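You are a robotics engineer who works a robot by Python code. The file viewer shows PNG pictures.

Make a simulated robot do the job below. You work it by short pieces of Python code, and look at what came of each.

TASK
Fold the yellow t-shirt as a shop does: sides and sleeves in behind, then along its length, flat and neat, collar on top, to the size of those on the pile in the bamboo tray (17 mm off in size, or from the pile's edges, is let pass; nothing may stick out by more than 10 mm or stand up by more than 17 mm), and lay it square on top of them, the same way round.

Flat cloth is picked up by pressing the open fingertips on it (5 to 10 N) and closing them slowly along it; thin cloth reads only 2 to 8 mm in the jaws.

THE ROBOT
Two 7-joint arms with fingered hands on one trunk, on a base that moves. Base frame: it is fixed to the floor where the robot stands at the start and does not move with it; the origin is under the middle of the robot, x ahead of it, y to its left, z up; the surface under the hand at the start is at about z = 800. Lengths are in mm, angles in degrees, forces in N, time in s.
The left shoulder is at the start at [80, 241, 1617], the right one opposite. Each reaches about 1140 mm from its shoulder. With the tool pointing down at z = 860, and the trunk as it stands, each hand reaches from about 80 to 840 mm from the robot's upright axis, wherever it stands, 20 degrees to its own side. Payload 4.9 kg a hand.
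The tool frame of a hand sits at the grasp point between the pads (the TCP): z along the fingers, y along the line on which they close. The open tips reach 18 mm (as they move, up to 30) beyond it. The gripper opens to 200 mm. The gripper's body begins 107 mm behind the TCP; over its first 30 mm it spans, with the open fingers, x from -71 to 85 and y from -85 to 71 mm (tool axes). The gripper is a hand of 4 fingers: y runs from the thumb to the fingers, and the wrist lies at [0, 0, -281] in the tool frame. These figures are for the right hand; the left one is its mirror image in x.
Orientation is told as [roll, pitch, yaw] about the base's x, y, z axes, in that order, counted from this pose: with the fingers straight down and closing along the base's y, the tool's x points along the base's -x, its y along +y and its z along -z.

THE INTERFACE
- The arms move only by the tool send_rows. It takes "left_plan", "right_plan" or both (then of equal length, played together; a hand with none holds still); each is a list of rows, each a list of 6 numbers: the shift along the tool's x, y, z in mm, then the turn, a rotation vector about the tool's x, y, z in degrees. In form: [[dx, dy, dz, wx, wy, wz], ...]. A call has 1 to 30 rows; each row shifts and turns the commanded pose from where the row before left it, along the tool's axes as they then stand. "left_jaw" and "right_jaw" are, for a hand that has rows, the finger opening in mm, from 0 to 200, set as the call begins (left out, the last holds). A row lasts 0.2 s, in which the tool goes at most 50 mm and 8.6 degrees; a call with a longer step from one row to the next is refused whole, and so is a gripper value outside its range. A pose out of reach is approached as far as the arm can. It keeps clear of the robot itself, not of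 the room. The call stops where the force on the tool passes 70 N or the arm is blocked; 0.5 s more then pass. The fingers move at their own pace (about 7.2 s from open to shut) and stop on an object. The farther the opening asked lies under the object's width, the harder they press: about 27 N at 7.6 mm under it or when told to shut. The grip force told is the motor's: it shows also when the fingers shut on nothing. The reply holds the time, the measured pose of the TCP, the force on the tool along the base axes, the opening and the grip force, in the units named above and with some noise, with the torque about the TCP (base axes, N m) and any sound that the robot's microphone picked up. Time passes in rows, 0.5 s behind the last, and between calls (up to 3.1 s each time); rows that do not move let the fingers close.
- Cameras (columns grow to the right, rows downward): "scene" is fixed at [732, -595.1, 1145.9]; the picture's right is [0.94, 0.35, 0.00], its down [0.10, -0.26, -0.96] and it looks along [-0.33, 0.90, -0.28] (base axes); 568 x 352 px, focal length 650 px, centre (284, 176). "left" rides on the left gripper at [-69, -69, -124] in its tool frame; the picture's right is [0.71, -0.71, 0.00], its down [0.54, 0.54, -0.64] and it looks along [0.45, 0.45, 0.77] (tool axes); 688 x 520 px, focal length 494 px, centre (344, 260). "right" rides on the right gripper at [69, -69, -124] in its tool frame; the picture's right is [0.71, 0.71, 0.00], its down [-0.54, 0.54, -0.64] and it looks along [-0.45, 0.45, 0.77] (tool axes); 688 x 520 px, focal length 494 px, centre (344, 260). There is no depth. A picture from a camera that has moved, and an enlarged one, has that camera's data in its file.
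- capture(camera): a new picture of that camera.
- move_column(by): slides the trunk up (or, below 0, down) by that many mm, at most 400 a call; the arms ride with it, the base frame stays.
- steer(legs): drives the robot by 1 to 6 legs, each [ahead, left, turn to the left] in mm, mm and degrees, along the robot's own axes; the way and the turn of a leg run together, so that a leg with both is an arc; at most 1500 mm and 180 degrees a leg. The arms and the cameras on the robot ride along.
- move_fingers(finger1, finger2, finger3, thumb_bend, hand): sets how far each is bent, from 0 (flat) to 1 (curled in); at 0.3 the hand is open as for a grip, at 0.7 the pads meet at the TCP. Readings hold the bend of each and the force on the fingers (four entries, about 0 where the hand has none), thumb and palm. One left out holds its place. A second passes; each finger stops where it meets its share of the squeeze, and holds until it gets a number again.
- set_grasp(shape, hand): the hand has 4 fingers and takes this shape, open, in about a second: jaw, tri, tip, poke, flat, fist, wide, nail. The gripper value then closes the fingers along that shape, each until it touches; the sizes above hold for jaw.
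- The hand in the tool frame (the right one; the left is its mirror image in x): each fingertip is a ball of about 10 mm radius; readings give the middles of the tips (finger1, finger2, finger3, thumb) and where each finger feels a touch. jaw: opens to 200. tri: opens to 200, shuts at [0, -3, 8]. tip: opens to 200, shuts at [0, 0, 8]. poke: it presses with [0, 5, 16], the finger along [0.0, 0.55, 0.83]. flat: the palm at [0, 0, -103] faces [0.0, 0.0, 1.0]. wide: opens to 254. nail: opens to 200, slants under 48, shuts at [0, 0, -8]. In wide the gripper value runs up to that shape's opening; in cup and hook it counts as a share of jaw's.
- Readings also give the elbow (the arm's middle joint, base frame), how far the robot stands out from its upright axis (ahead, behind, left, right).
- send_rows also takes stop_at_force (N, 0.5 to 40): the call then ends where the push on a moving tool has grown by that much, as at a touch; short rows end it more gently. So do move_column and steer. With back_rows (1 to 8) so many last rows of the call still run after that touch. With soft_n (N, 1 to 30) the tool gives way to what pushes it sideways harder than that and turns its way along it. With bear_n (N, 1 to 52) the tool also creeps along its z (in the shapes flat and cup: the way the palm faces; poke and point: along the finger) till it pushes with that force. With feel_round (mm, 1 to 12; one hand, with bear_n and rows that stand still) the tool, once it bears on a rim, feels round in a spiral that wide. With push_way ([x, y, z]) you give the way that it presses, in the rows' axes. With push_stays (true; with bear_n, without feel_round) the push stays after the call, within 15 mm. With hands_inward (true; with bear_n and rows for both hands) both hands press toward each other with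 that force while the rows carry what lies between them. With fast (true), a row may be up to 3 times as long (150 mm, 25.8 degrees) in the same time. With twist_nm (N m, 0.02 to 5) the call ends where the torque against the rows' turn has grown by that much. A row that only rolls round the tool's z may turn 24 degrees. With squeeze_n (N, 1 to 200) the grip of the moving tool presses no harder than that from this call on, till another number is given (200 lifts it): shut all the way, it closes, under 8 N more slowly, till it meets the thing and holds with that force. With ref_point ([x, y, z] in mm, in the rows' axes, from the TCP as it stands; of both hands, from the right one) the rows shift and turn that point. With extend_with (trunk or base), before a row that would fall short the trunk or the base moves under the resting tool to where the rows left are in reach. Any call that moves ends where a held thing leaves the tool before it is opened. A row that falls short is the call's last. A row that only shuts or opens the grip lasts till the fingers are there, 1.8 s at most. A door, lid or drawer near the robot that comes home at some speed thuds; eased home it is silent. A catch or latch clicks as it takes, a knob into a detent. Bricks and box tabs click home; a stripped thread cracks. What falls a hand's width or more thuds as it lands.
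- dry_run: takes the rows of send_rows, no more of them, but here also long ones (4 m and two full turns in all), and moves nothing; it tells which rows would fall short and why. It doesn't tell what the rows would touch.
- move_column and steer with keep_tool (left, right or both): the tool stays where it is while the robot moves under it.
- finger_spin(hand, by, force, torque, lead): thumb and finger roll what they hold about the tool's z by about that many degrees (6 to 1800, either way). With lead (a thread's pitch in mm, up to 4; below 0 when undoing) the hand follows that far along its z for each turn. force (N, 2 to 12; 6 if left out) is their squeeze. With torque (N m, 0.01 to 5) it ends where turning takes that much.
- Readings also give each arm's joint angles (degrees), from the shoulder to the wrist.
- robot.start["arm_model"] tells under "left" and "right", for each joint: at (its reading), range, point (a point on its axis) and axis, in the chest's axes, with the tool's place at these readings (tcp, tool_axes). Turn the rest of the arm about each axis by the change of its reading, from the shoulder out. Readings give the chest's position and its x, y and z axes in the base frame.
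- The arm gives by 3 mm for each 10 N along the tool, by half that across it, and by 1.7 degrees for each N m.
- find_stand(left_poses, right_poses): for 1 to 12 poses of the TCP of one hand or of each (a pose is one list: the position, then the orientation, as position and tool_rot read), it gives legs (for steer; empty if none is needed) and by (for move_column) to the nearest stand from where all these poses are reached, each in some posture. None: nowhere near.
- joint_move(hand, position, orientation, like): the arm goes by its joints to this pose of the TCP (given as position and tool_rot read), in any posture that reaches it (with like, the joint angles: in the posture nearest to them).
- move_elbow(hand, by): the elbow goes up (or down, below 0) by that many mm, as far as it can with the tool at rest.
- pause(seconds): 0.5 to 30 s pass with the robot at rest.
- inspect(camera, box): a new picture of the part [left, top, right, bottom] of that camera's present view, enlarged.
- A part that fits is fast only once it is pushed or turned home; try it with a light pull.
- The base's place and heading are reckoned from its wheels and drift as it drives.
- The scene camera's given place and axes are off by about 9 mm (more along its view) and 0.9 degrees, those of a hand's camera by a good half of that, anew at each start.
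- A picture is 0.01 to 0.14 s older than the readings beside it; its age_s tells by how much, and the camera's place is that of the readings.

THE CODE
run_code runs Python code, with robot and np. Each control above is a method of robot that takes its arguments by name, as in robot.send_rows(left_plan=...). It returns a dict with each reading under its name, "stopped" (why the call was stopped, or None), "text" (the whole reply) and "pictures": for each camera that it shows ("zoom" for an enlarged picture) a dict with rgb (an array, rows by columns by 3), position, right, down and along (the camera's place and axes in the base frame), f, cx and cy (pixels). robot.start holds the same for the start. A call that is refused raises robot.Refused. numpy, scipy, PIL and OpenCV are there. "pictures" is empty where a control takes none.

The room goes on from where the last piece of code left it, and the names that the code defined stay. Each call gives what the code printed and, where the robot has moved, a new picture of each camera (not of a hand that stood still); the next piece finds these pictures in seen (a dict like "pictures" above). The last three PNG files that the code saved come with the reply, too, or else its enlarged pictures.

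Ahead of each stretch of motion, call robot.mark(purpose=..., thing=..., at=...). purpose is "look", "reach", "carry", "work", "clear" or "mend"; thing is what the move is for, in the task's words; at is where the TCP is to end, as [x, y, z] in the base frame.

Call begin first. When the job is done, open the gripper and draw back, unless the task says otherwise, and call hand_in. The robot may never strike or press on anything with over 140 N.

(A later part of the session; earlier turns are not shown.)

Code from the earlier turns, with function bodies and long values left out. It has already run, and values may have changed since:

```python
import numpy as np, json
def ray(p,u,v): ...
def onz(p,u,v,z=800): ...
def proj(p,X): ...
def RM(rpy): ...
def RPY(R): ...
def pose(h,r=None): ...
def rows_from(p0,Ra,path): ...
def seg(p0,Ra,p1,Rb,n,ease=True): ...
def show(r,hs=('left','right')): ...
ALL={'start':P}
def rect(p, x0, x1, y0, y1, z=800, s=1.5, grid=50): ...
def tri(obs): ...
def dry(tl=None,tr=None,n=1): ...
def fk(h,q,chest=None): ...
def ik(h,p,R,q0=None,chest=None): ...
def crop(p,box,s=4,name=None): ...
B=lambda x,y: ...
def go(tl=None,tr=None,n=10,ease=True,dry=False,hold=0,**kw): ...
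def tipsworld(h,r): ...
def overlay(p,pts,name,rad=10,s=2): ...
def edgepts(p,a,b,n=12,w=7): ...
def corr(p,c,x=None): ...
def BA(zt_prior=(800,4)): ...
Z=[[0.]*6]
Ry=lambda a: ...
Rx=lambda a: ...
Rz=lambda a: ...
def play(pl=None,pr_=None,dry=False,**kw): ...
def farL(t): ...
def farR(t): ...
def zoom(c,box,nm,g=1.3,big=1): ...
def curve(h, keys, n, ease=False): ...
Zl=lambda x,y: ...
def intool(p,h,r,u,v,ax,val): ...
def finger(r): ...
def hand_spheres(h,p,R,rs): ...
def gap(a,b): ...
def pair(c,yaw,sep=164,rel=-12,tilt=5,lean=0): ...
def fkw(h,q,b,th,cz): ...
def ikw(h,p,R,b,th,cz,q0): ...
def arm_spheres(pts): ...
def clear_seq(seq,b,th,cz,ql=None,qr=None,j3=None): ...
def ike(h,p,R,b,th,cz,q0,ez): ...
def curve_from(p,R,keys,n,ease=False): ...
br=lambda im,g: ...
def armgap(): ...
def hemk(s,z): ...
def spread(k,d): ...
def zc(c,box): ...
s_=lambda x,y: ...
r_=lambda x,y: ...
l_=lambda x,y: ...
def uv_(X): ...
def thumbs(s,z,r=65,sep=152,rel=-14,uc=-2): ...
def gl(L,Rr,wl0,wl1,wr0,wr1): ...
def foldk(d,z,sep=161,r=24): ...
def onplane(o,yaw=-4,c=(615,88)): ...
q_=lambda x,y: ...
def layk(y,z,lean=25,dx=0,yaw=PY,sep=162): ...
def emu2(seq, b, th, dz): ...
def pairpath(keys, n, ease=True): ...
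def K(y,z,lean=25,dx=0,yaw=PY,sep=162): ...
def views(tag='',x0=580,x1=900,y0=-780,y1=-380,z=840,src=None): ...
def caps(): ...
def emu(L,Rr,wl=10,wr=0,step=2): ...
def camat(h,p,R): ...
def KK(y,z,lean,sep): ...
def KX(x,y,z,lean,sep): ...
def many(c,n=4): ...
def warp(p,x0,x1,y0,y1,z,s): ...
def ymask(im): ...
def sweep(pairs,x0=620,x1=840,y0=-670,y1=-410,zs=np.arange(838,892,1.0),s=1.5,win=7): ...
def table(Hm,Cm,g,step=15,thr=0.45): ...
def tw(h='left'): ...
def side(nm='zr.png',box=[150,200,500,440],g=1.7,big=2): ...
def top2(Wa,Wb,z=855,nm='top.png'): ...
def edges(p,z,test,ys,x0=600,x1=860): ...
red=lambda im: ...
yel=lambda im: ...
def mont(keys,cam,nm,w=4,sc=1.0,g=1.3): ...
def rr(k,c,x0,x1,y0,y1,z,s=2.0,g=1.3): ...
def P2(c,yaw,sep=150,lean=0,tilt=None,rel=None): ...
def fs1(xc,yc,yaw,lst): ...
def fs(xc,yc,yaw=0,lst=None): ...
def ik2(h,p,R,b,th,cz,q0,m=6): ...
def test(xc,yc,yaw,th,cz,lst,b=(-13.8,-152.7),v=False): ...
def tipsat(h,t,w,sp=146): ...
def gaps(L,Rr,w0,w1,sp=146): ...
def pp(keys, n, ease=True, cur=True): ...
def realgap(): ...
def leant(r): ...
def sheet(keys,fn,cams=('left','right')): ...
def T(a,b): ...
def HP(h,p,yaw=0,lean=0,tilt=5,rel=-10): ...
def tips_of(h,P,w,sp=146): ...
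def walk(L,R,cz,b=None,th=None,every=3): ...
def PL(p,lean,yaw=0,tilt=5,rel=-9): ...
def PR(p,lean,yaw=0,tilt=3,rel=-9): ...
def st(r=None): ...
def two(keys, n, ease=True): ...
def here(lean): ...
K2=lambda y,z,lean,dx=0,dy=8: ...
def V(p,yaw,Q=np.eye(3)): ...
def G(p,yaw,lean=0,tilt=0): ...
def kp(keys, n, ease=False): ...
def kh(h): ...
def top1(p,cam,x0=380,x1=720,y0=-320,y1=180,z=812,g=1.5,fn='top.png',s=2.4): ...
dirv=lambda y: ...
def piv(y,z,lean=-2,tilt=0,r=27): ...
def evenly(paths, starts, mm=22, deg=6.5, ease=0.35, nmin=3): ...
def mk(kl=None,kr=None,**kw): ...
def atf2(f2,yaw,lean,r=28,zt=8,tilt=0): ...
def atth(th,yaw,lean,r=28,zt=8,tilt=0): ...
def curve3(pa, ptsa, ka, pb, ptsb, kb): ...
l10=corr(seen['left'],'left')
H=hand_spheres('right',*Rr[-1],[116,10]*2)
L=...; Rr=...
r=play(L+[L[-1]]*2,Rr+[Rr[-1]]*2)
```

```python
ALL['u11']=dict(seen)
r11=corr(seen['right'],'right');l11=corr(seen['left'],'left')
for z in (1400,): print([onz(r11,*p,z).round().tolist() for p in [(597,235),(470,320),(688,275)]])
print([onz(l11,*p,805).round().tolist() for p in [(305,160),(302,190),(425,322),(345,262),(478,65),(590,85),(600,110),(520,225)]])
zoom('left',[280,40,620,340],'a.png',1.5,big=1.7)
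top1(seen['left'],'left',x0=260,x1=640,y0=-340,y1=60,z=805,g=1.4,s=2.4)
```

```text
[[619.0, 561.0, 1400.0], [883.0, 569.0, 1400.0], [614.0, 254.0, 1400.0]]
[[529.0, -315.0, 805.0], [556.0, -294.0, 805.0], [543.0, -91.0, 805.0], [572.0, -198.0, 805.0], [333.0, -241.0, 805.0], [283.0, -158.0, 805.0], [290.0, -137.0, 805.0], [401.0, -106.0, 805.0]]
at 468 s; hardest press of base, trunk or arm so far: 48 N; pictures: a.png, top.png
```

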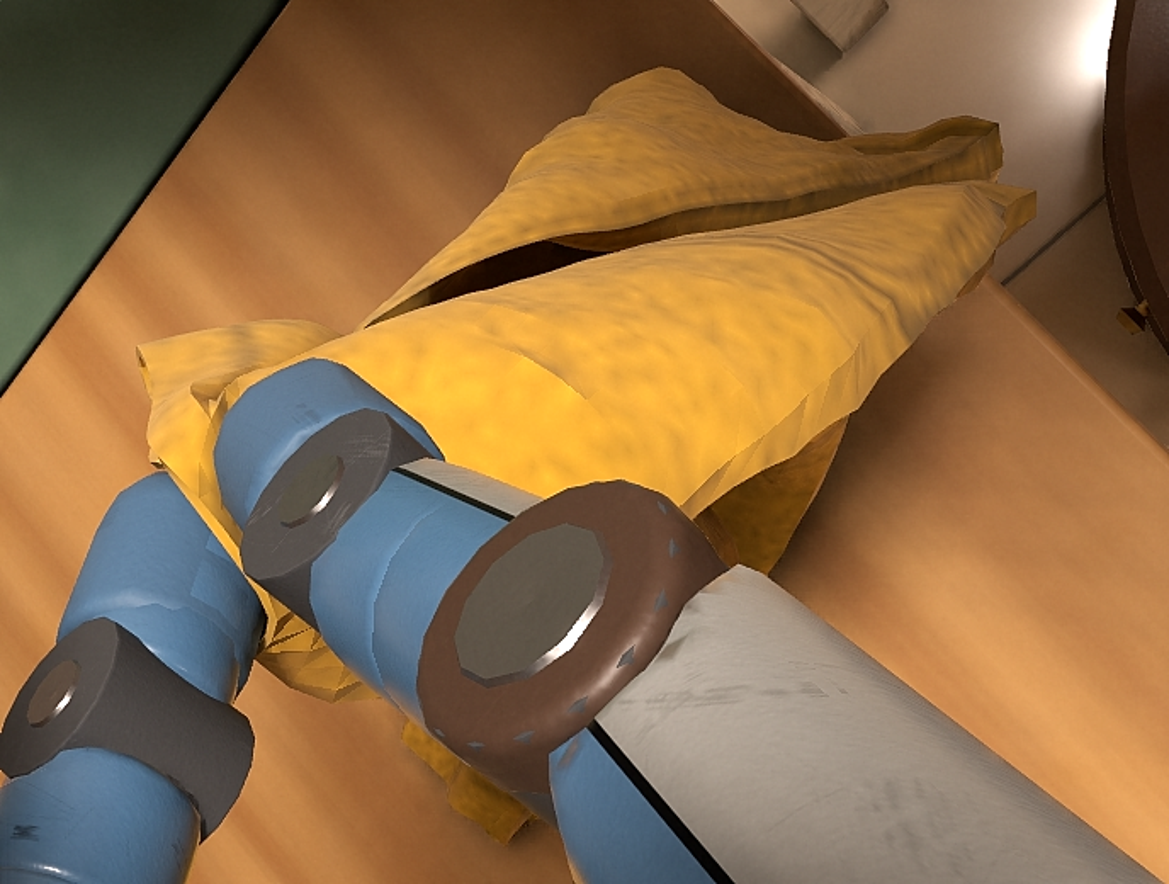

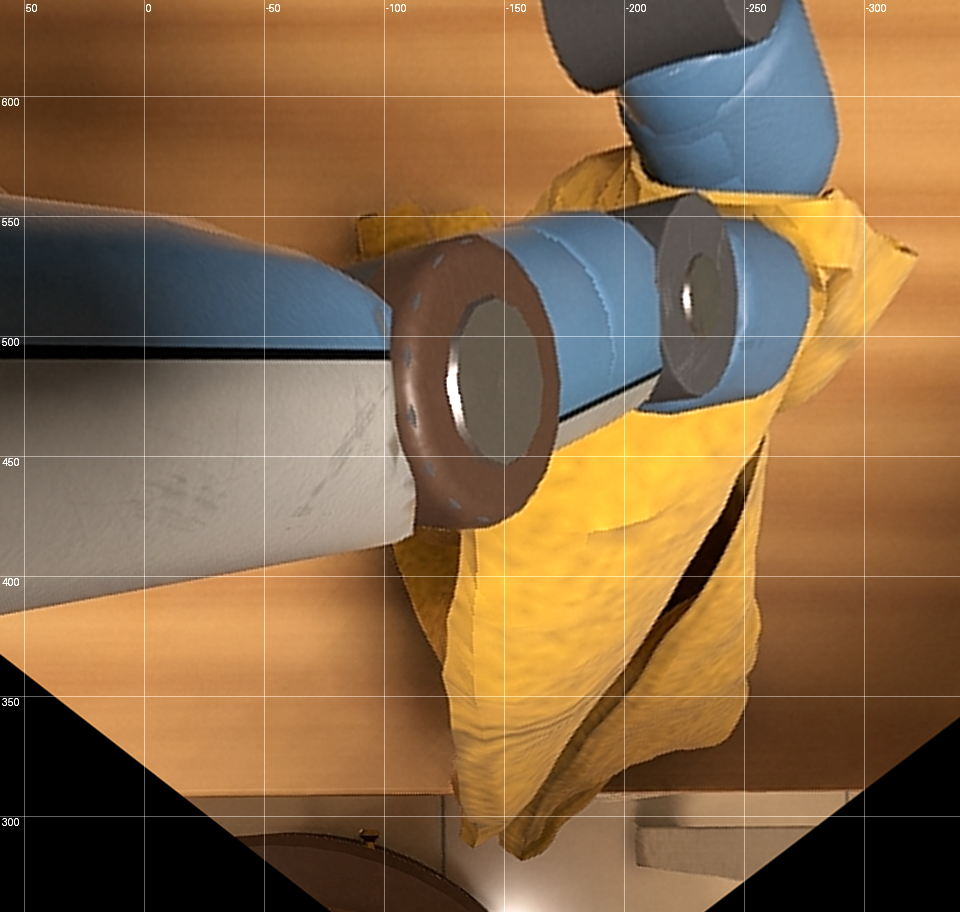

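```python
robot.mark(purpose='mend',thing='far cuff of the yellow t-shirt',at=[600,-100,830])
_,Rr=mk(None,[[745,-165,1050,40,-35,0],[690,-130,975,70,-10,0],[640,-110,930,90,0,0]],mm=22,deg=7);print(len(Rr))
pl,Rl=pose('left')
print([round(gap(hand_spheres('left',pl,Rl,[116,10]*2),hand_spheres('right',*y,[146,33]*2))) for y in Rr]);walk([(pl,Rl)]*len(Rr),Rr,1361,every=4)
r=play(None,Rr,right_jaw=46)
if r: st();realgap()
```

```text
15
[229, 233, 239, 245, 252, 261, 263, 251, 241, 234, 217, 203, 191, 181, 165]
0 l e1 elb[445, 398, 1169] q[28, 63, -76, 141, 73, -82, 98] r e0 elb[433, -489, 1269] q[40, 77, -81, 56, 134, -90, -90] 107
4 l e1 elb[449, 405, 1183] q[28, 65, -77, 141, 73, -80, 99] r e0 elb[463, -452, 1303] q[34, 82, -89, 58, 123, -94, -99] 92
8 l e1 elb[453, 411, 1198] q[29, 67, -78, 141, 74, -77, 99] r e0 elb[468, -447, 1323] q[33, 85, -96, 76, 106, -88, -105] 95
12 l e1 elb[457, 417, 1213] q[29, 69, -79, 141, 74, -75, 100] r e0 elb[462, -460, 1324] q[35, 86, -103, 96, 88, -79, -109] 102
14 l e1 elb[458, 420, 1221] q[30, 71, -80, 141, 74, -74, 100] r e0 elb[457, -466, 1319] q[36, 86, -106, 103, 82, -76, -111] 104
t 471.8 stopped None
left pos [369.4, -134.1, 1148.0] rot [4.9, -38.6, -99.4] F [2.5, -2.5, -0.7] w 0.0 gf 14.9 ff [0.0, 0.1, 0.1, 0.0, 0.0, 0.0] 
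   tips [[-116.7, 0.3, 6.3], [0.6, 10.0, 13.0], [115.9, 0.0, 6.7], [-0.6, -7.8, 12.0]] q [27.6, 62.6, -75.1, 142.1, 72.2, -82.8, 98.7]
right pos [640.4, -109.1, 930.5] rot [0.0, 0.0, 90.1] F [-1.4, 1.6, 0.3] w 46.0 gf 0.1 ff [0.0, 0.0, 0.0, 0.0, 0.0, 0.1] 
   tips [[145.6, -0.4, -13.5], [0.5, 32.9, 7.5], [-145.9, -0.1, -12.5], [0.0, -33.0, 8.4]] q [36.1, 86.9, -106.1, 104.0, 82.6, -75.1, -110.4]
elbows [445.0, 396.1, 1165.0] [458.0, -467.0, 1325.0] chest [-2.1, 1.5, 1360.9] base [-8.4, 2.2, 0.3] []
Larm 276 Rarm 135 hands 165 fk err [6, 7]
at 472 s; hardest press of base, trunk or arm so far: 48 N; pictures: scene, right
```

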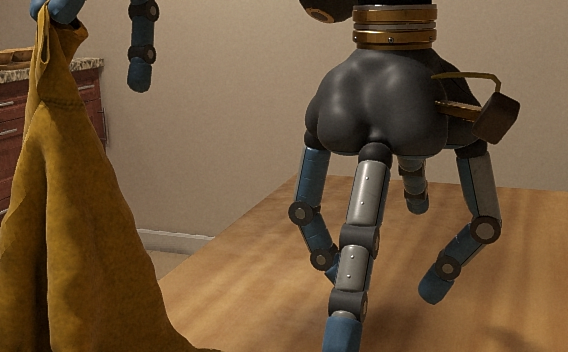

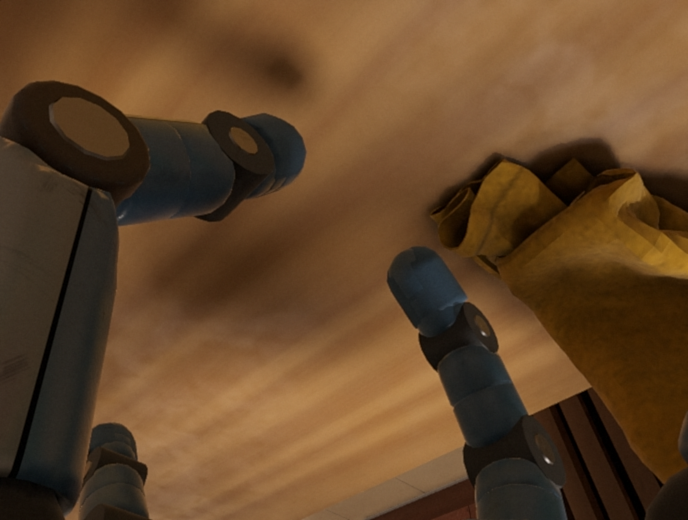

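```python
ALL['u12']=dict(seen)
zb=corr(zoom('right',[410,110,688,320],'b.png',2.0,big=1.7),'right')
top1(seen['right'],'right',x0=380,x1=640,y0=-280,y1=0,z=810,g=2,s=3.5)
```

```text
at 472 s; hardest press of base, trunk or arm so far: 48 N; pictures: b.png, top.png
```

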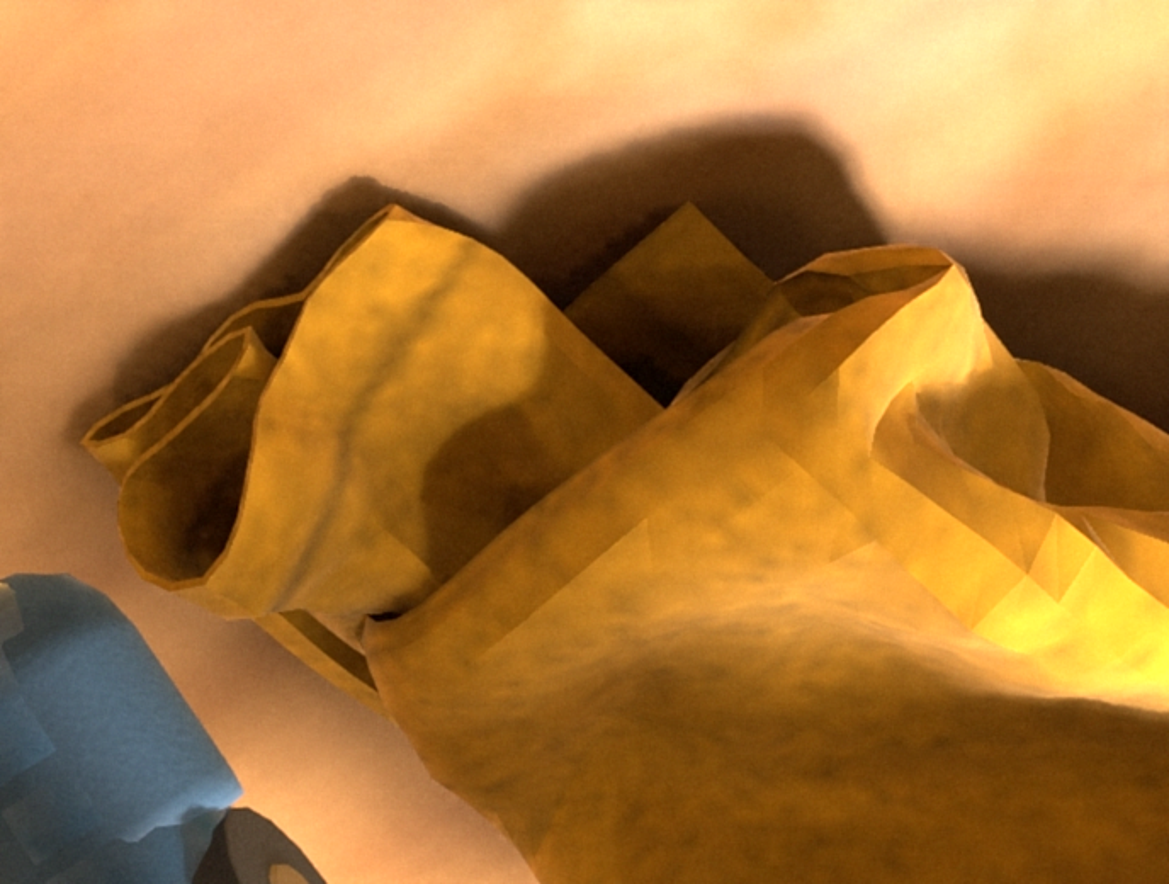

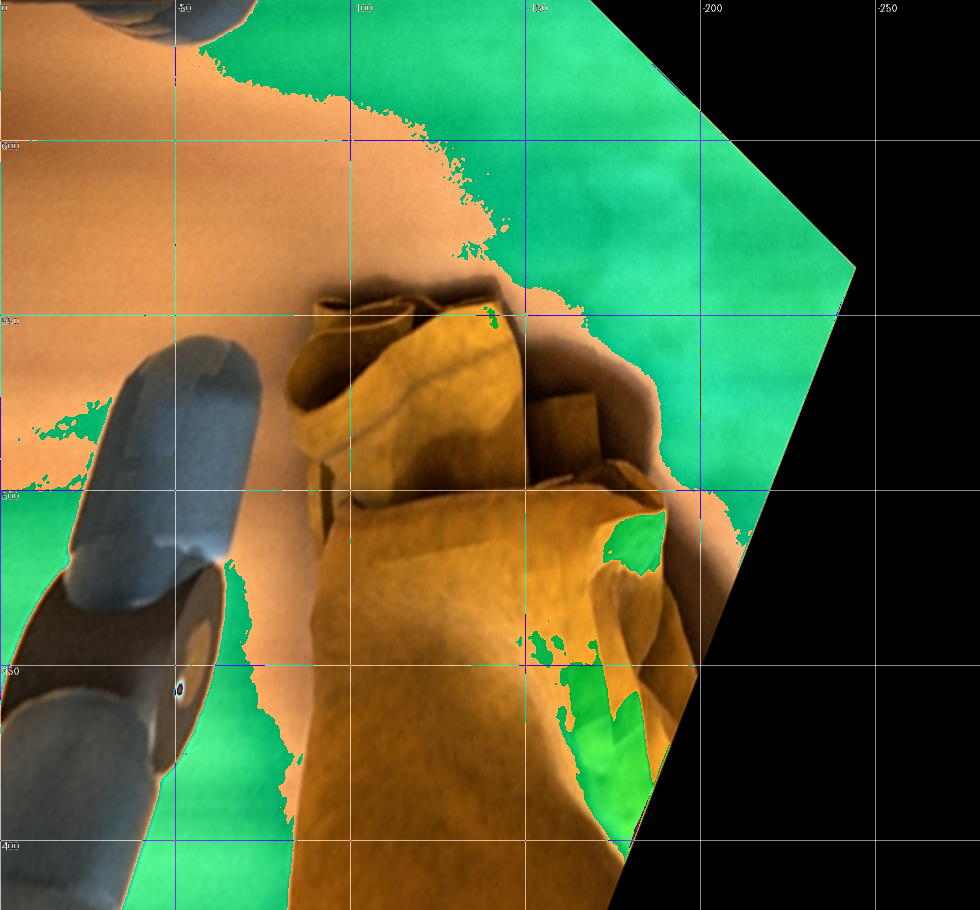

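```python
def onx(p,u,v,x):
    o,d=ray(p,u,v);return o+d*(x-o[0])/d[0]
pts=[(85,440),(247,330),(122,490),(140,570),(205,583),(245,480),(270,380),(305,292),(393,208),(250,618)]
for x in (548,553,558): print(x,[onx(zb,u/1.7,v/1.7,x)[1:].round().tolist() for u,v in pts])
print(tri([(zb,85/1.7,440/1.7),(l11,280+505/1.7*340/688,40+842/1.7*340/688)]))
```

```text
548 [[-87.0, 801.0], [-116.0, 803.0], [-91.0, 817.0], [-91.0, 835.0], [-100.0, 845.0], [-109.0, 832.0], [-117.0, 816.0], [-126.0, 804.0], [-141.0, 800.0], [-104.0, 856.0]]
553 [[-90.0, 809.0], [-118.0, 811.0], [-94.0, 824.0], [-94.0, 842.0], [-102.0, 852.0], [-111.0, 839.0], [-119.0, 824.0], [-127.0, 812.0], [-142.0, 808.0], [-107.0, 862.0]]
558 [[-93.0, 817.0], [-120.0, 819.0], [-97.0, 832.0], [-97.0, 849.0], [-105.0, 858.0], [-113.0, 846.0], [-120.0, 831.0], [-129.0, 820.0], [-143.0, 816.0], [-109.0, 869.0]]
(array([ 531.2, -101.2,  782.7]), [20.5, 20.5])
at 472 s; hardest press of base, trunk or arm so far: 48 N; pictures: none, as the robot has not moved
```

```python
robot.mark(purpose='reach',thing='far cuff of the yellow t-shirt',at=[536,-103,843])
_,Rr=mk(None,[[615,-105,925,40,0,3],[570,-103,900,-10,0,7],[545,-103,872,-27,0,9]],mm=16,deg=7.2);print(len(Rr))
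print([round(gap(hand_spheres('left',pl,Rl,[116,10]*2),hand_spheres('right',*y,[146,33]*2))) for y in Rr]);walk([(pl,Rl)]*len(Rr),Rr,1361,every=4)
r=play(None,Rr,right_jaw=40)
if r:
    st();realgap();zb2=corr(zoom('right',[170,60,510,316],'b.png',1.9,big=1.6),'right');print(tw('right'))
```

```text
17
[164, 162, 160, 158, 156, 154, 152, 150, 147, 144, 137, 127, 121, 120, 117, 109, 106]
0 l e1 elb[445, 398, 1169] q[28, 63, -76, 141, 73, -82, 98] r e0 elb[459, -464, 1322] q[36, 86, -106, 103, 83, -75, -106] 104
4 l e1 elb[449, 405, 1184] q[28, 65, -77, 141, 73, -80, 99] r e0 elb[460, -461, 1315] q[35, 85, -106, 104, 82, -78, -78] 100
8 l e1 elb[453, 411, 1198] q[29, 67, -78, 141, 74, -77, 99] r e0 elb[456, -463, 1299] q[36, 83, -105, 105, 82, -80, -45] 97
12 l e1 elb[457, 417, 1213] q[29, 69, -79, 141, 74, -75, 100] r e0 elb[443, -476, 1272] q[38, 80, -105, 107, 82, -80, -14] 100
16 l e1 elb[460, 422, 1228] q[30, 72, -80, 141, 75, -73, 101] r e0 elb[420, -494, 1237] q[42, 75, -107, 109, 79, -78, 7] 91
t 476.3 stopped None
left pos [369.3, -134.2, 1148.0] rot [4.9, -38.6, -99.4] F [2.7, -2.1, 0.3] w 0.0 gf 14.9 ff [0.1, 0.1, 0.0, 0.1, 0.1, 0.0] 
   tips [[-116.7, 0.3, 6.3], [0.6, 10.0, 13.0], [115.9, 0.0, 6.7], [-0.6, -7.8, 12.0]] q [27.7, 62.5, -75.3, 142.1, 72.0, -82.8, 98.6]
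right pos [545.6, -103.0, 871.1] rot [0.0, 8.9, -27.5] F [-1.8, 0.2, -0.1] w 38.6 gf 0.1 ff [0.1, 0.0, 0.1, 0.1, 0.1, 0.1] 
   tips [[143.6, 0.3, -12.3], [-0.1, 29.3, 7.9], [-144.9, 0.1, -12.0], [-0.4, -29.8, 8.0]] q [42.0, 75.5, -106.9, 110.2, 79.0, -78.3, 8.2]
elbows [444.0, 396.0, 1165.0] [420.0, -495.0, 1239.0] chest [-2.4, 1.4, 1362.2] base [-8.4, 2.2, 0.3] []
Larm 278 Rarm 96 hands 106 fk err [5, 6]
[[ 421.6  -38.1  905.5]
 [ 558.1  -76.5  863.3]
 [ 674.3 -169.9  860.5]
 [ 531.1 -129.   863.1]]
at 476 s; hardest press of base, trunk or arm so far: 48 N; pictures: scene, right, b.png
```

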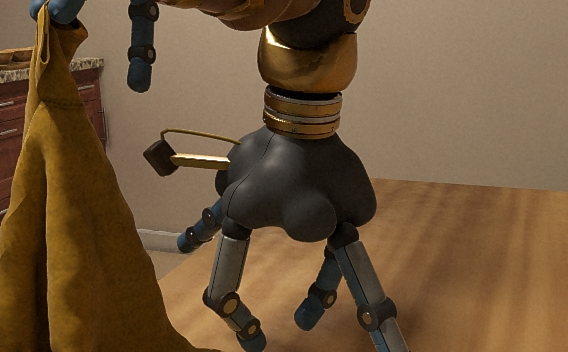

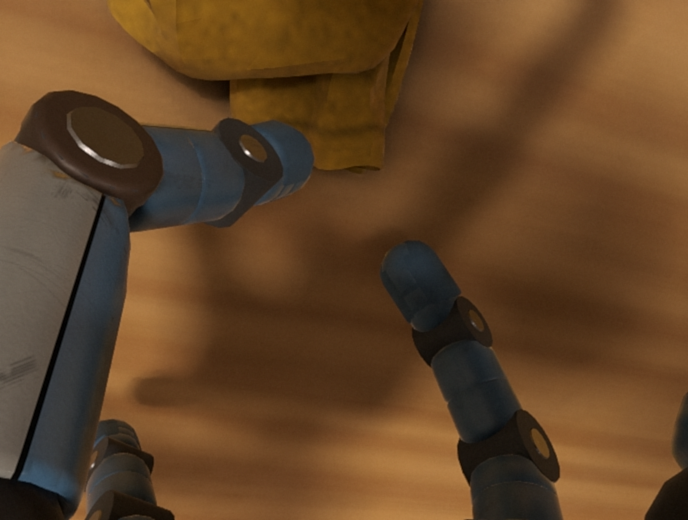

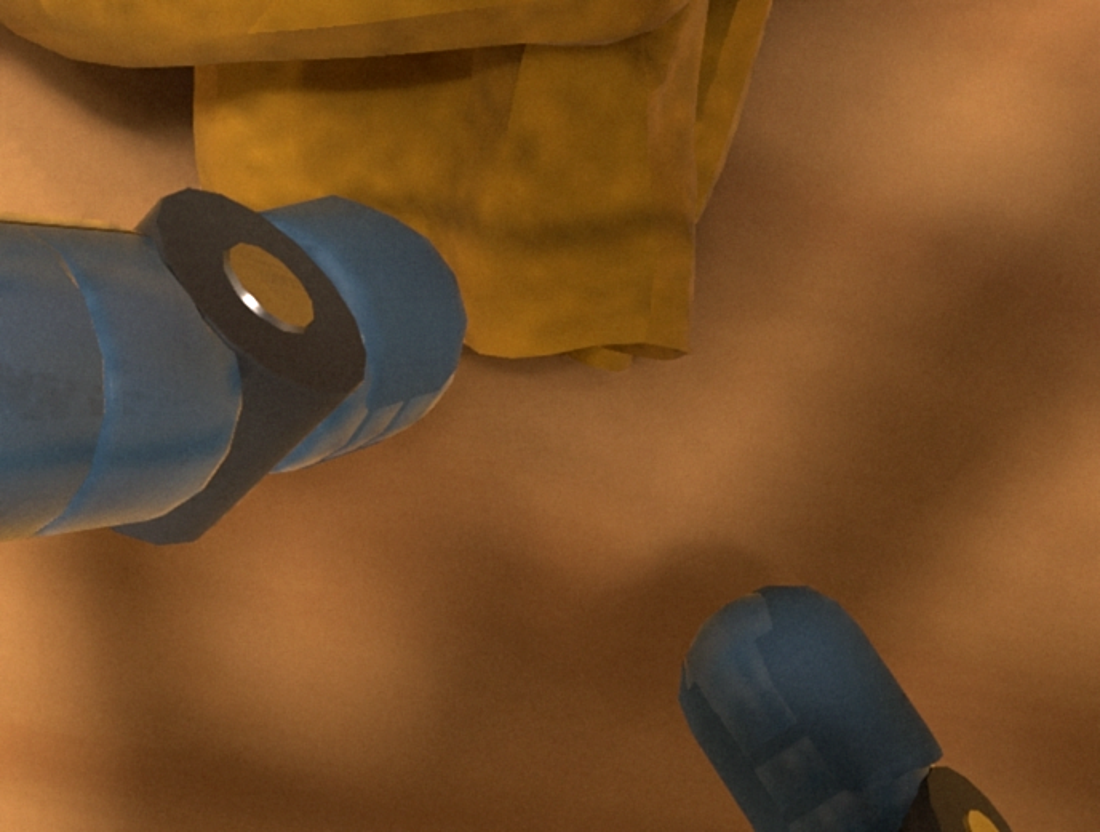

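```python
print(zb2['position'])
curve3(zb,[(135,565),(205,583),(240,510),(258,410),(290,330)],1.7,zb2,[(330,320),(465,345),(510,359),(560,353),(620,343),(690,350)],1.6)
print(tri([(zb,85/1.7,440/1.7),(zb2,630/1.6,366/1.6)]))
for z in (820,830,840): print(z,[onz(zb2,u/1.6,v/1.6,z)[:2].round().tolist() for u,v in [(690,350),(693,225),(697,100),(620,343),(510,359),(600,45),(400,55)]])
```

```text
[ 473.17419533 -140.92276211 1003.03867562]
(135, 565) [688. 350.] (array([538.6, -85.8, 820.6]), [0.0, 0.0])
(205, 583) [641. 345.] (array([536.1, -94.2, 830. ]), [0.0, 0.0])
(240, 510) [543. 355.] (array([ 541.1, -104.4,  827.5]), [0.0, 0.0])
(258, 410) [456. 343.] (array([ 546.1, -113.2,  817.8]), [0.1, 0.1])
(290, 330) [377. 329.] (array([ 549.2, -122.3,  811.3]), [0.1, 0.1])
(array([549.2, -87.7, 802.7]), [0.4, 0.4])
820 [[539.0, -85.0], [524.0, -90.0], [510.0, -95.0], [540.0, -94.0], [546.0, -107.0], [507.0, -107.0], [514.0, -128.0]]
830 [[535.0, -88.0], [521.0, -93.0], [508.0, -97.0], [536.0, -97.0], [542.0, -109.0], [505.0, -109.0], [512.0, -129.0]]
840 [[532.0, -91.0], [518.0, -96.0], [506.0, -100.0], [533.0, -99.0], [538.0, -110.0], [504.0, -111.0], [510.0, -129.0]]
at 476 s; hardest press of base, trunk or arm so far: 48 N; pictures: none, as the robot has not moved
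```

```python
_,Rr=mk(None,[[534,-97,850,-19,0,7],[528,-96.5,829,-14,0,5]],mm=11,deg=6)
r=play(None,Rr,right_jaw=34)
if r:
    robot.mark(purpose='work',thing='pinch the far cuff of the yellow t-shirt',at=[528,-96,829])
    r=robot.send_rows(right_plan=Z*9,right_jaw=0,squeeze_n=22);show(r,('right',));print(tw('right'))
    zb2=corr(zoom('right',[170,60,510,316],'b.png',1.9,big=1.6),'right')
```

```text
t 477.7 stopped None
left pos [369.4, -134.1, 1148.0] rot [4.9, -38.6, -99.4] F [2.5, -2.1, 0.3] w 0.0 gf 14.6 ff [0.1, 0.1, 0.0, 0.0, 0.1, 0.1] 
   tips [[-116.7, 0.3, 6.3], [0.6, 10.0, 13.0], [115.9, 0.0, 6.7], [-0.6, -7.8, 12.0]] q [27.7, 62.5, -75.3, 142.1, 72.0, -82.8, 98.6]
right pos [527.9, -96.9, 829.2] rot [0.0, 5.3, -13.9] F [-1.4, -0.4, 1.6] w 33.2 gf 0.1 ff [0.0, 0.0, 0.0, 0.0, 0.1, 0.1] 
   tips [[143.8, -0.5, -11.6], [0.5, 26.6, 7.5], [-139.4, 0.3, -9.2], [0.5, -26.9, 8.5]] q [40.1, 74.1, -112.0, 111.2, 71.8, -76.2, 0.0]
t 481.6 stopped None
right pos [527.8, -96.9, 829.4] rot [0.0, 5.4, -14.0] F [-1.4, -0.5, 1.9] w 0.0 gf 22.4 ff [0.0, 0.0, 0.0, 0.0, 0.0, 0.0] 
   tips [[116.0, -0.1, 6.8], [-0.2, 7.6, 11.7], [-119.6, 0.5, 5.4], [0.2, -9.8, 12.1]] q [40.1, 74.1, -112.0, 111.3, 71.9, -76.2, 0.1]
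[[ 415.1  -68.9  833.5]
 [ 528.8  -89.3  817.7]
 [ 643.  -125.1  812.8]
 [ 524.1 -106.1  817.4]]
at 482 s; hardest press of base, trunk or arm so far: 48 N; pictures: scene, right, b.png
```

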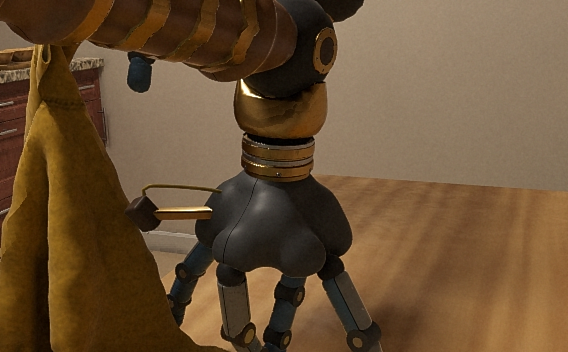

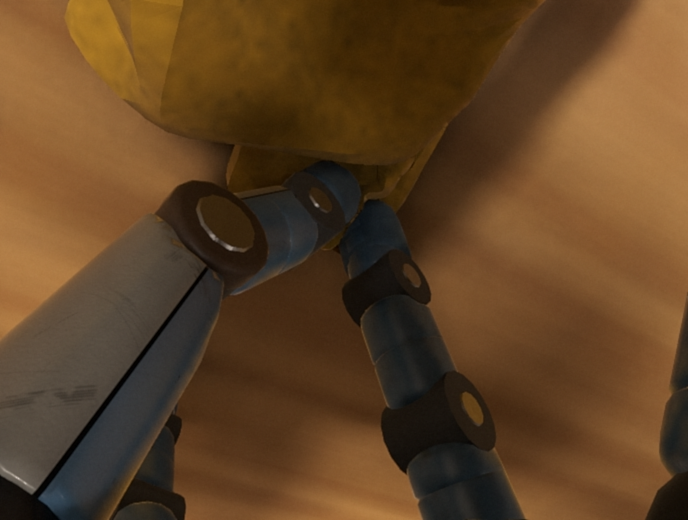

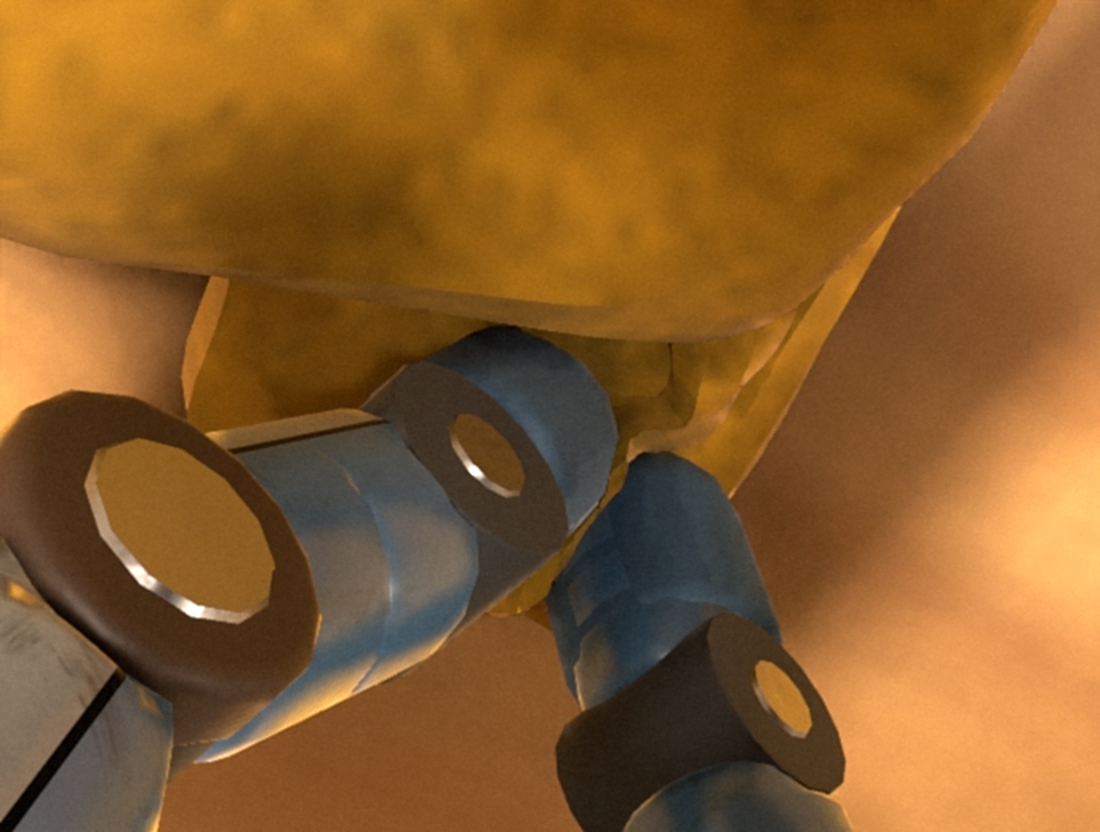

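```python
robot.mark(purpose='work',thing='spread the sleeves of the yellow t-shirt',at=[700,-130,1040])
_,Rr=mk(None,[[548,-100,885,-10,-3,4],[625,-115,975,-3,-15,4],[700,-130,1040,2,-32,4]],mm=18,deg=6);print(len(Rr))
walk([(pl,Rl)]*len(Rr),Rr,1361,every=5)
r=play(None,Rr)
if r: st();realgap();zb2=corr(zoom('right',[170,20,510,276],'b.png',1.7,big=1.6),'right')
```

```text
16
0 l e1 elb[445, 398, 1169] q[28, 63, -76, 141, 73, -82, 98] r e0 elb[426, -483, 1231] q[40, 75, -111, 111, 73, -76, -1] 68
5 l e1 elb[450, 407, 1187] q[29, 66, -77, 141, 73, -79, 99] r e0 elb[418, -510, 1268] q[44, 79, -104, 112, 80, -76, -12] 98
10 l e1 elb[455, 414, 1206] q[29, 68, -79, 141, 74, -76, 100] r e0 elb[402, -531, 1276] q[47, 79, -95, 104, 92, -75, -33] 136
15 l e1 elb[459, 421, 1225] q[30, 71, -80, 141, 75, -73, 100] r e0 elb[397, -531, 1255] q[48, 76, -86, 92, 103, -77, -52] 133
t 485.4 stopped None
left pos [369.3, -134.5, 1148.0] rot [4.9, -38.5, -99.4] F [2.2, -1.9, -0.2] w 0.0 gf 15.0 ff [0.1, 0.0, 0.0, 0.1, 0.1, 0.0] 
   tips [[-116.7, 0.3, 6.3], [0.6, 10.0, 13.0], [115.9, 0.0, 6.7], [-0.6, -7.8, 12.0]] q [27.6, 62.5, -75.2, 142.2, 72.1, -82.8, 98.7]
right pos [698.7, -128.8, 1040.9] rot [32.0, 3.0, 4.3] F [-2.2, -0.3, 0.3] w 0.0 gf 21.4 ff [0.0, 0.0, 0.1, 0.0, 0.0, 0.0] 
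   tips [[116.0, -0.1, 6.8], [-0.2, 7.6, 11.7], [-114.3, 0.0, 6.2], [-0.4, -9.3, 11.8]] q [48.5, 77.0, -86.8, 93.6, 103.5, -75.3, -51.5]
elbows [444.0, 396.0, 1165.0] [394.0, -536.0, 1263.0] chest [-2.1, 1.0, 1361.8] base [-8.4, 2.2, 0.3] []
Larm 322 Rarm 161 hands 178 fk err [7, 7]
at 486 s; hardest press of base, trunk or arm so far: 48 N; pictures: scene, right, b.png
```

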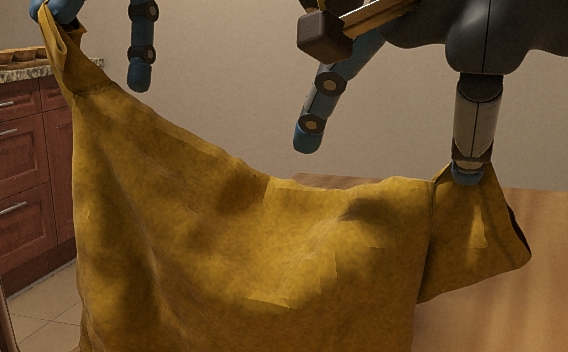

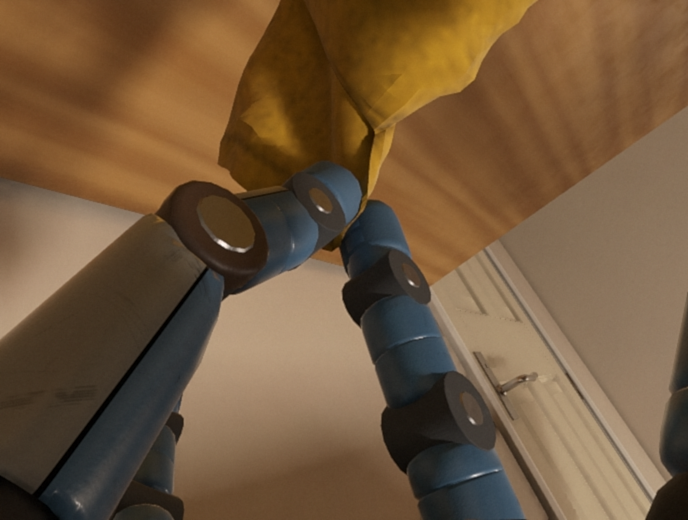

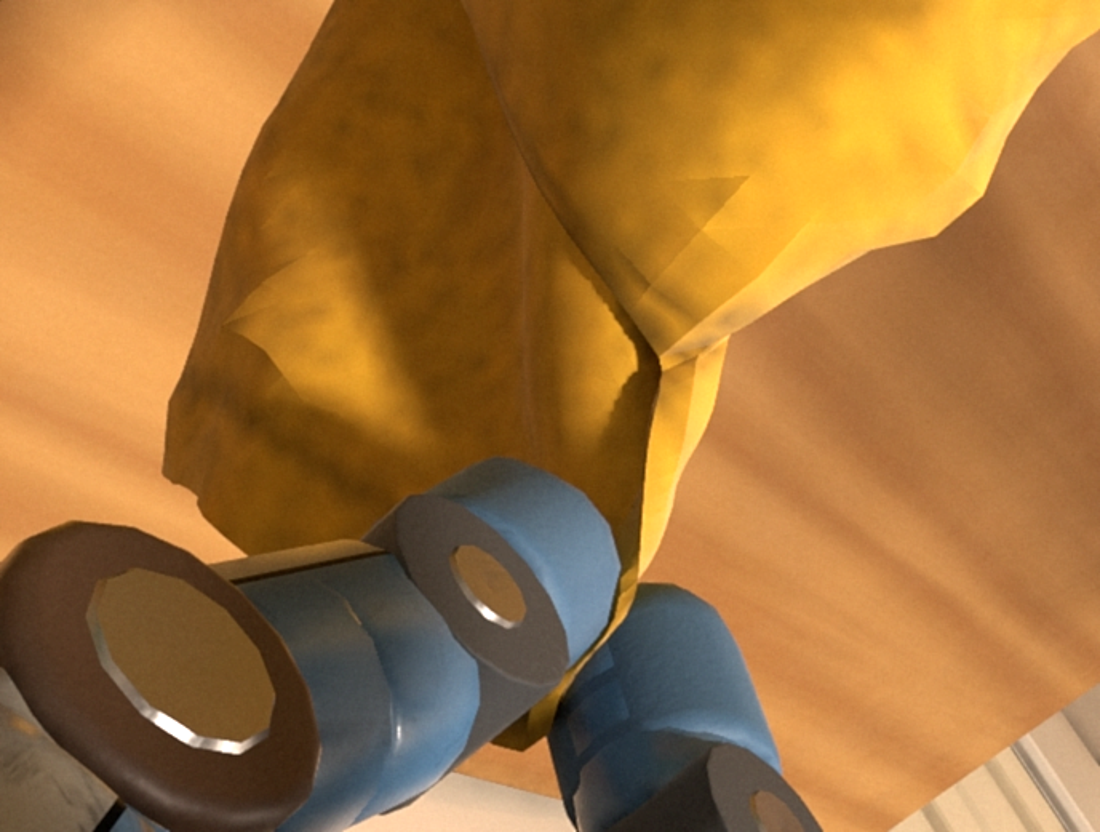

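```python
robot.mark(purpose='work',thing='let the yellow t-shirt hang out by its sleeves',at=[760,-165,1122])
L,Rr=mk([[370,-135,1162,-96,-4,-39]],[[760,-165,1122,6,-55,2]],mm=14,deg=5);print(len(Rr))
walk(L,Rr,1361,every=5)
H=hand_spheres('right',*Rr[-1],[116,10]*2);print('max z',(H[:,2]+H[:,3]).max().round(),'max x',(H[:,0]+H[:,3]).max().round())
r=play(L+[L[-1]]*2,Rr+[Rr[-1]]*2)
if r: st();zoom('left',[60,20,460,322],'a.png',1.5,big=1.6)
```

```text
8
0 l e1 elb[445, 398, 1169] q[28, 63, -75, 141, 73, -82, 98] r e0 elb[395, -534, 1258] q[48, 76, -86, 91, 105, -76, -54] 135
5 l e1 elb[455, 406, 1196] q[28, 67, -76, 141, 75, -79, 100] r e0 elb[396, -524, 1236] q[47, 72, -77, 78, 117, -81, -69] 126
7 l e2 elb[458, 410, 1208] q[28, 68, -76, 141, 75, -78, 100] r e0 elb[401, -517, 1233] q[46, 72, -74, 73, 121, -84, -73] 120
max z 1321.0 max x 887.0
t 489.1 stopped None
left pos [369.9, -135.3, 1161.6] rot [5.2, -38.9, -99.0] F [2.4, -3.3, 0.5] w 0.0 gf 15.0 ff [0.1, 0.1, 0.0, 0.0, 0.1, 0.1] 
   tips [[-116.7, 0.3, 6.3], [0.6, 10.0, 13.0], [115.9, 0.0, 6.7], [-0.6, -7.8, 12.0]] q [26.9, 63.4, -73.4, 142.4, 73.0, -83.3, 100.0]
right pos [759.4, -164.1, 1121.6] rot [55.0, 1.1, 7.6] F [-3.3, 1.1, 1.4] w 0.0 gf 21.4 ff [0.1, 0.0, 0.0, 0.1, 0.0, 0.0] 
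   tips [[116.0, -0.1, 6.8], [-0.2, 7.6, 11.7], [-114.3, 0.0, 6.2], [-0.4, -9.3, 11.8]] q [46.6, 71.4, -73.7, 74.8, 120.0, -83.3, -71.7]
elbows [449.0, 393.0, 1173.0] [397.0, -520.0, 1231.0] chest [-1.8, 0.6, 1362.5] base [-8.4, 2.2, 0.3] []
at 489 s; hardest press of base, trunk or arm so far: 48 N; pictures: scene, right, left, a.png
```

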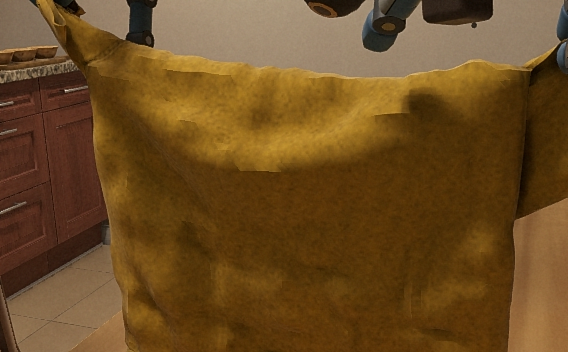

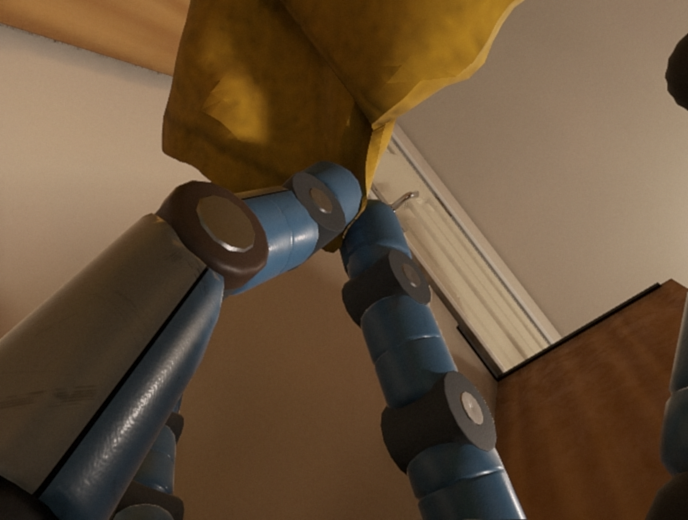

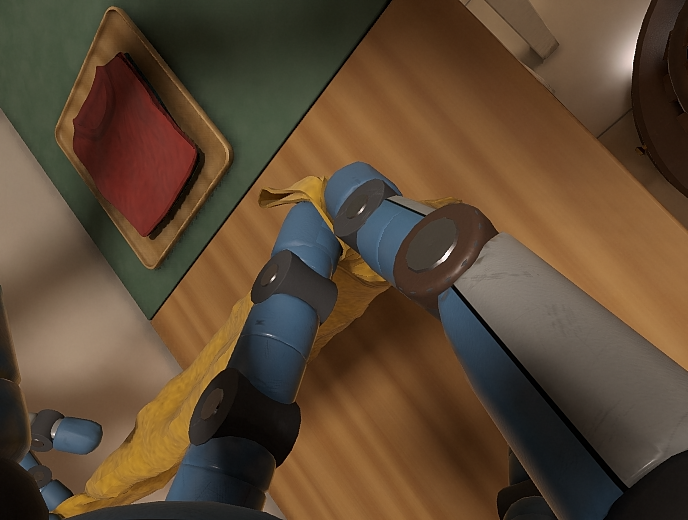

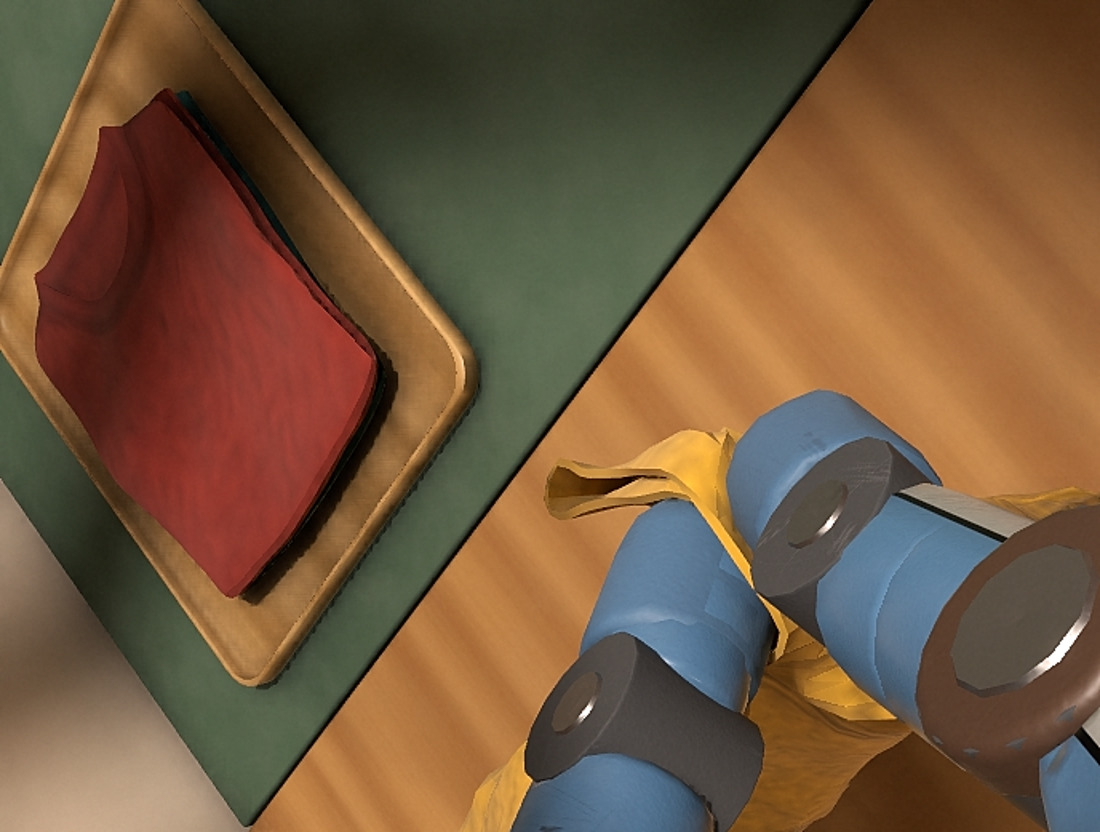

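```python
robot.mark(purpose='work',thing='lay the yellow t-shirt out flat, face down',at=[762,140,828])
L,Rr=mk([[368,-85,1115,-95,-4,-32],[365,0,1055,-93,-4,-22],[362,95,1005,-91,-4,-12]],
        [[760,-115,1075,4,-54,2],[761,-35,1015,2,-52,2],[762,55,968,0,-50,2]],mm=22,deg=5,ease=0.3);print(len(Rr))
walk(L,Rr,1361,every=4);print([round(np.linalg.norm(a[0]-b[0])) for a,b in zip(L,Rr)])
r=play(L,Rr)
if r: st()
```

```text
13
0 l e5 elb[451, 407, 1189] q[29, 66, -76, 141, 75, -81, 99] r e0 elb[400, -513, 1224] q[46, 71, -74, 74, 119, -82, -72] 127
4 l e23 elb[457, 470, 1394] q[35, 95, -96, 141, 82, -56, 102] r e0 elb[408, -488, 1197] q[43, 67, -78, 76, 114, -74, -69] 176
8 l e40 elb[431, 425, 1557] q[32, 118, -116, 141, 87, -35, 101] r e0 elb[424, -450, 1178] q[37, 65, -81, 76, 109, -66, -65] 243
12 l e49 elb[426, 440, 1553] q[33, 118, -123, 141, 85, -37, 98] r e0 elb[441, -409, 1170] q[31, 64, -83, 74, 106, -61, -61] 298
[393, 394, 395, 396, 397, 398, 399, 400, 401, 402, 402, 403, 404]
left hand would fall short: row 7, 8, 9, 10, 12 (row 7: joint 4 at its end (1 is at the shoulder); short by 24.0 mm and 2.0 degrees; the last pose is in reach with the trunk moved by 100.0 mm; with extend_with the robot looks for a place from which the rows are in reach)
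left fingertips at the last pose, as now bent (base frame): [[359.0, -20.0, 1023.0], [373.0, 92.0, 992.0], [366.0, 206.0, 973.0], [355.0, 92.0, 992.0]]
right fingertips at the last pose, as now bent (base frame): [[646.0, 56.0, 966.0], [762.0, 69.0, 966.0], [877.0, 62.0, 962.0], [762.0, 57.0, 954.0]]
at 490 s; hardest press of base, trunk or arm so far: 48 N; pictures: scene
```

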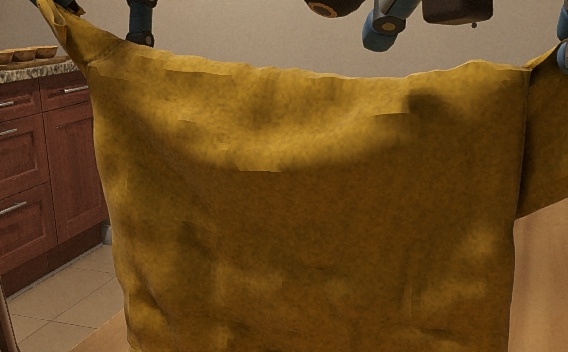

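```python
L,Rr=mk([[377,-85,1115,-95,3,-30],[383,0,1055,-93,10,-18],[384,95,1005,-91,14,-8]],
        [[768,-115,1075,4,-54,2],[778,-35,1015,2,-52,2],[783,55,968,0,-50,2]],mm=22,deg=5,ease=0.3);print(len(Rr))
walk(L,Rr,1361,every=4);print([round(np.linalg.norm(a[0]-b[0])) for a,b in zip(L,Rr)])
robot.mark(purpose='work',thing='lay the yellow t-shirt out flat, face down',at=[783,140,828])
r=play(L,Rr)
if r: st()
```

```text
13
0 l e0 elb[446, 400, 1172] q[28, 63, -74, 141, 75, -84, 99] r e0 elb[402, -511, 1225] q[45, 71, -74, 73, 119, -82, -72] 128
4 l e0 elb[427, 438, 1170] q[34, 63, -79, 138, 82, -90, 96] r e0 elb[415, -481, 1201] q[41, 68, -77, 73, 115, -75, -70] 181
8 l e0 elb[397, 485, 1170] q[42, 64, -86, 136, 86, -96, 91] r e0 elb[435, -436, 1184] q[35, 65, -80, 72, 111, -67, -67] 245
12 l e0 elb[365, 526, 1174] q[49, 65, -92, 135, 86, -99, 86] r e0 elb[451, -394, 1176] q[28, 65, -81, 69, 107, -62, -64] 294
[393, 393, 394, 395, 395, 396, 398, 399, 400, 401, 402, 402, 403]
t 493.5 stopped None
left pos [384.4, 93.7, 1004.4] rot [-13.9, -7.9, -89.2] F [0.3, -1.1, 0.5] w 0.0 gf 14.8 ff [0.0, 0.1, 0.0, 0.1, 0.0, 0.0] 
   tips [[-116.7, 0.3, 6.3], [0.6, 10.0, 13.0], [115.9, 0.0, 6.7], [-0.6, -7.8, 12.0]] q [49.2, 69.0, -93.7, 136.1, 86.8, -95.4, 87.4]
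right pos [783.0, 54.3, 967.9] rot [50.1, 1.5, 1.7] F [-3.2, 0.5, 2.1] w 0.0 gf 22.2 ff [0.0, 0.1, 0.0, 0.0, 0.0, 0.0] 
   tips [[116.0, -0.1, 6.8], [-0.2, 7.6, 11.7], [-114.3, 0.0, 6.2], [-0.4, -9.3, 11.8]] q [29.1, 65.1, -82.0, 70.6, 107.9, -61.2, -63.2]
elbows [373.0, 533.0, 1199.0] [450.0, -399.0, 1179.0] chest [-1.7, 2.5, 1361.9] base [-8.4, 2.2, 0.3] []
at 494 s; hardest press of base, trunk or arm so far: 48 N; pictures: scene, right, left
```

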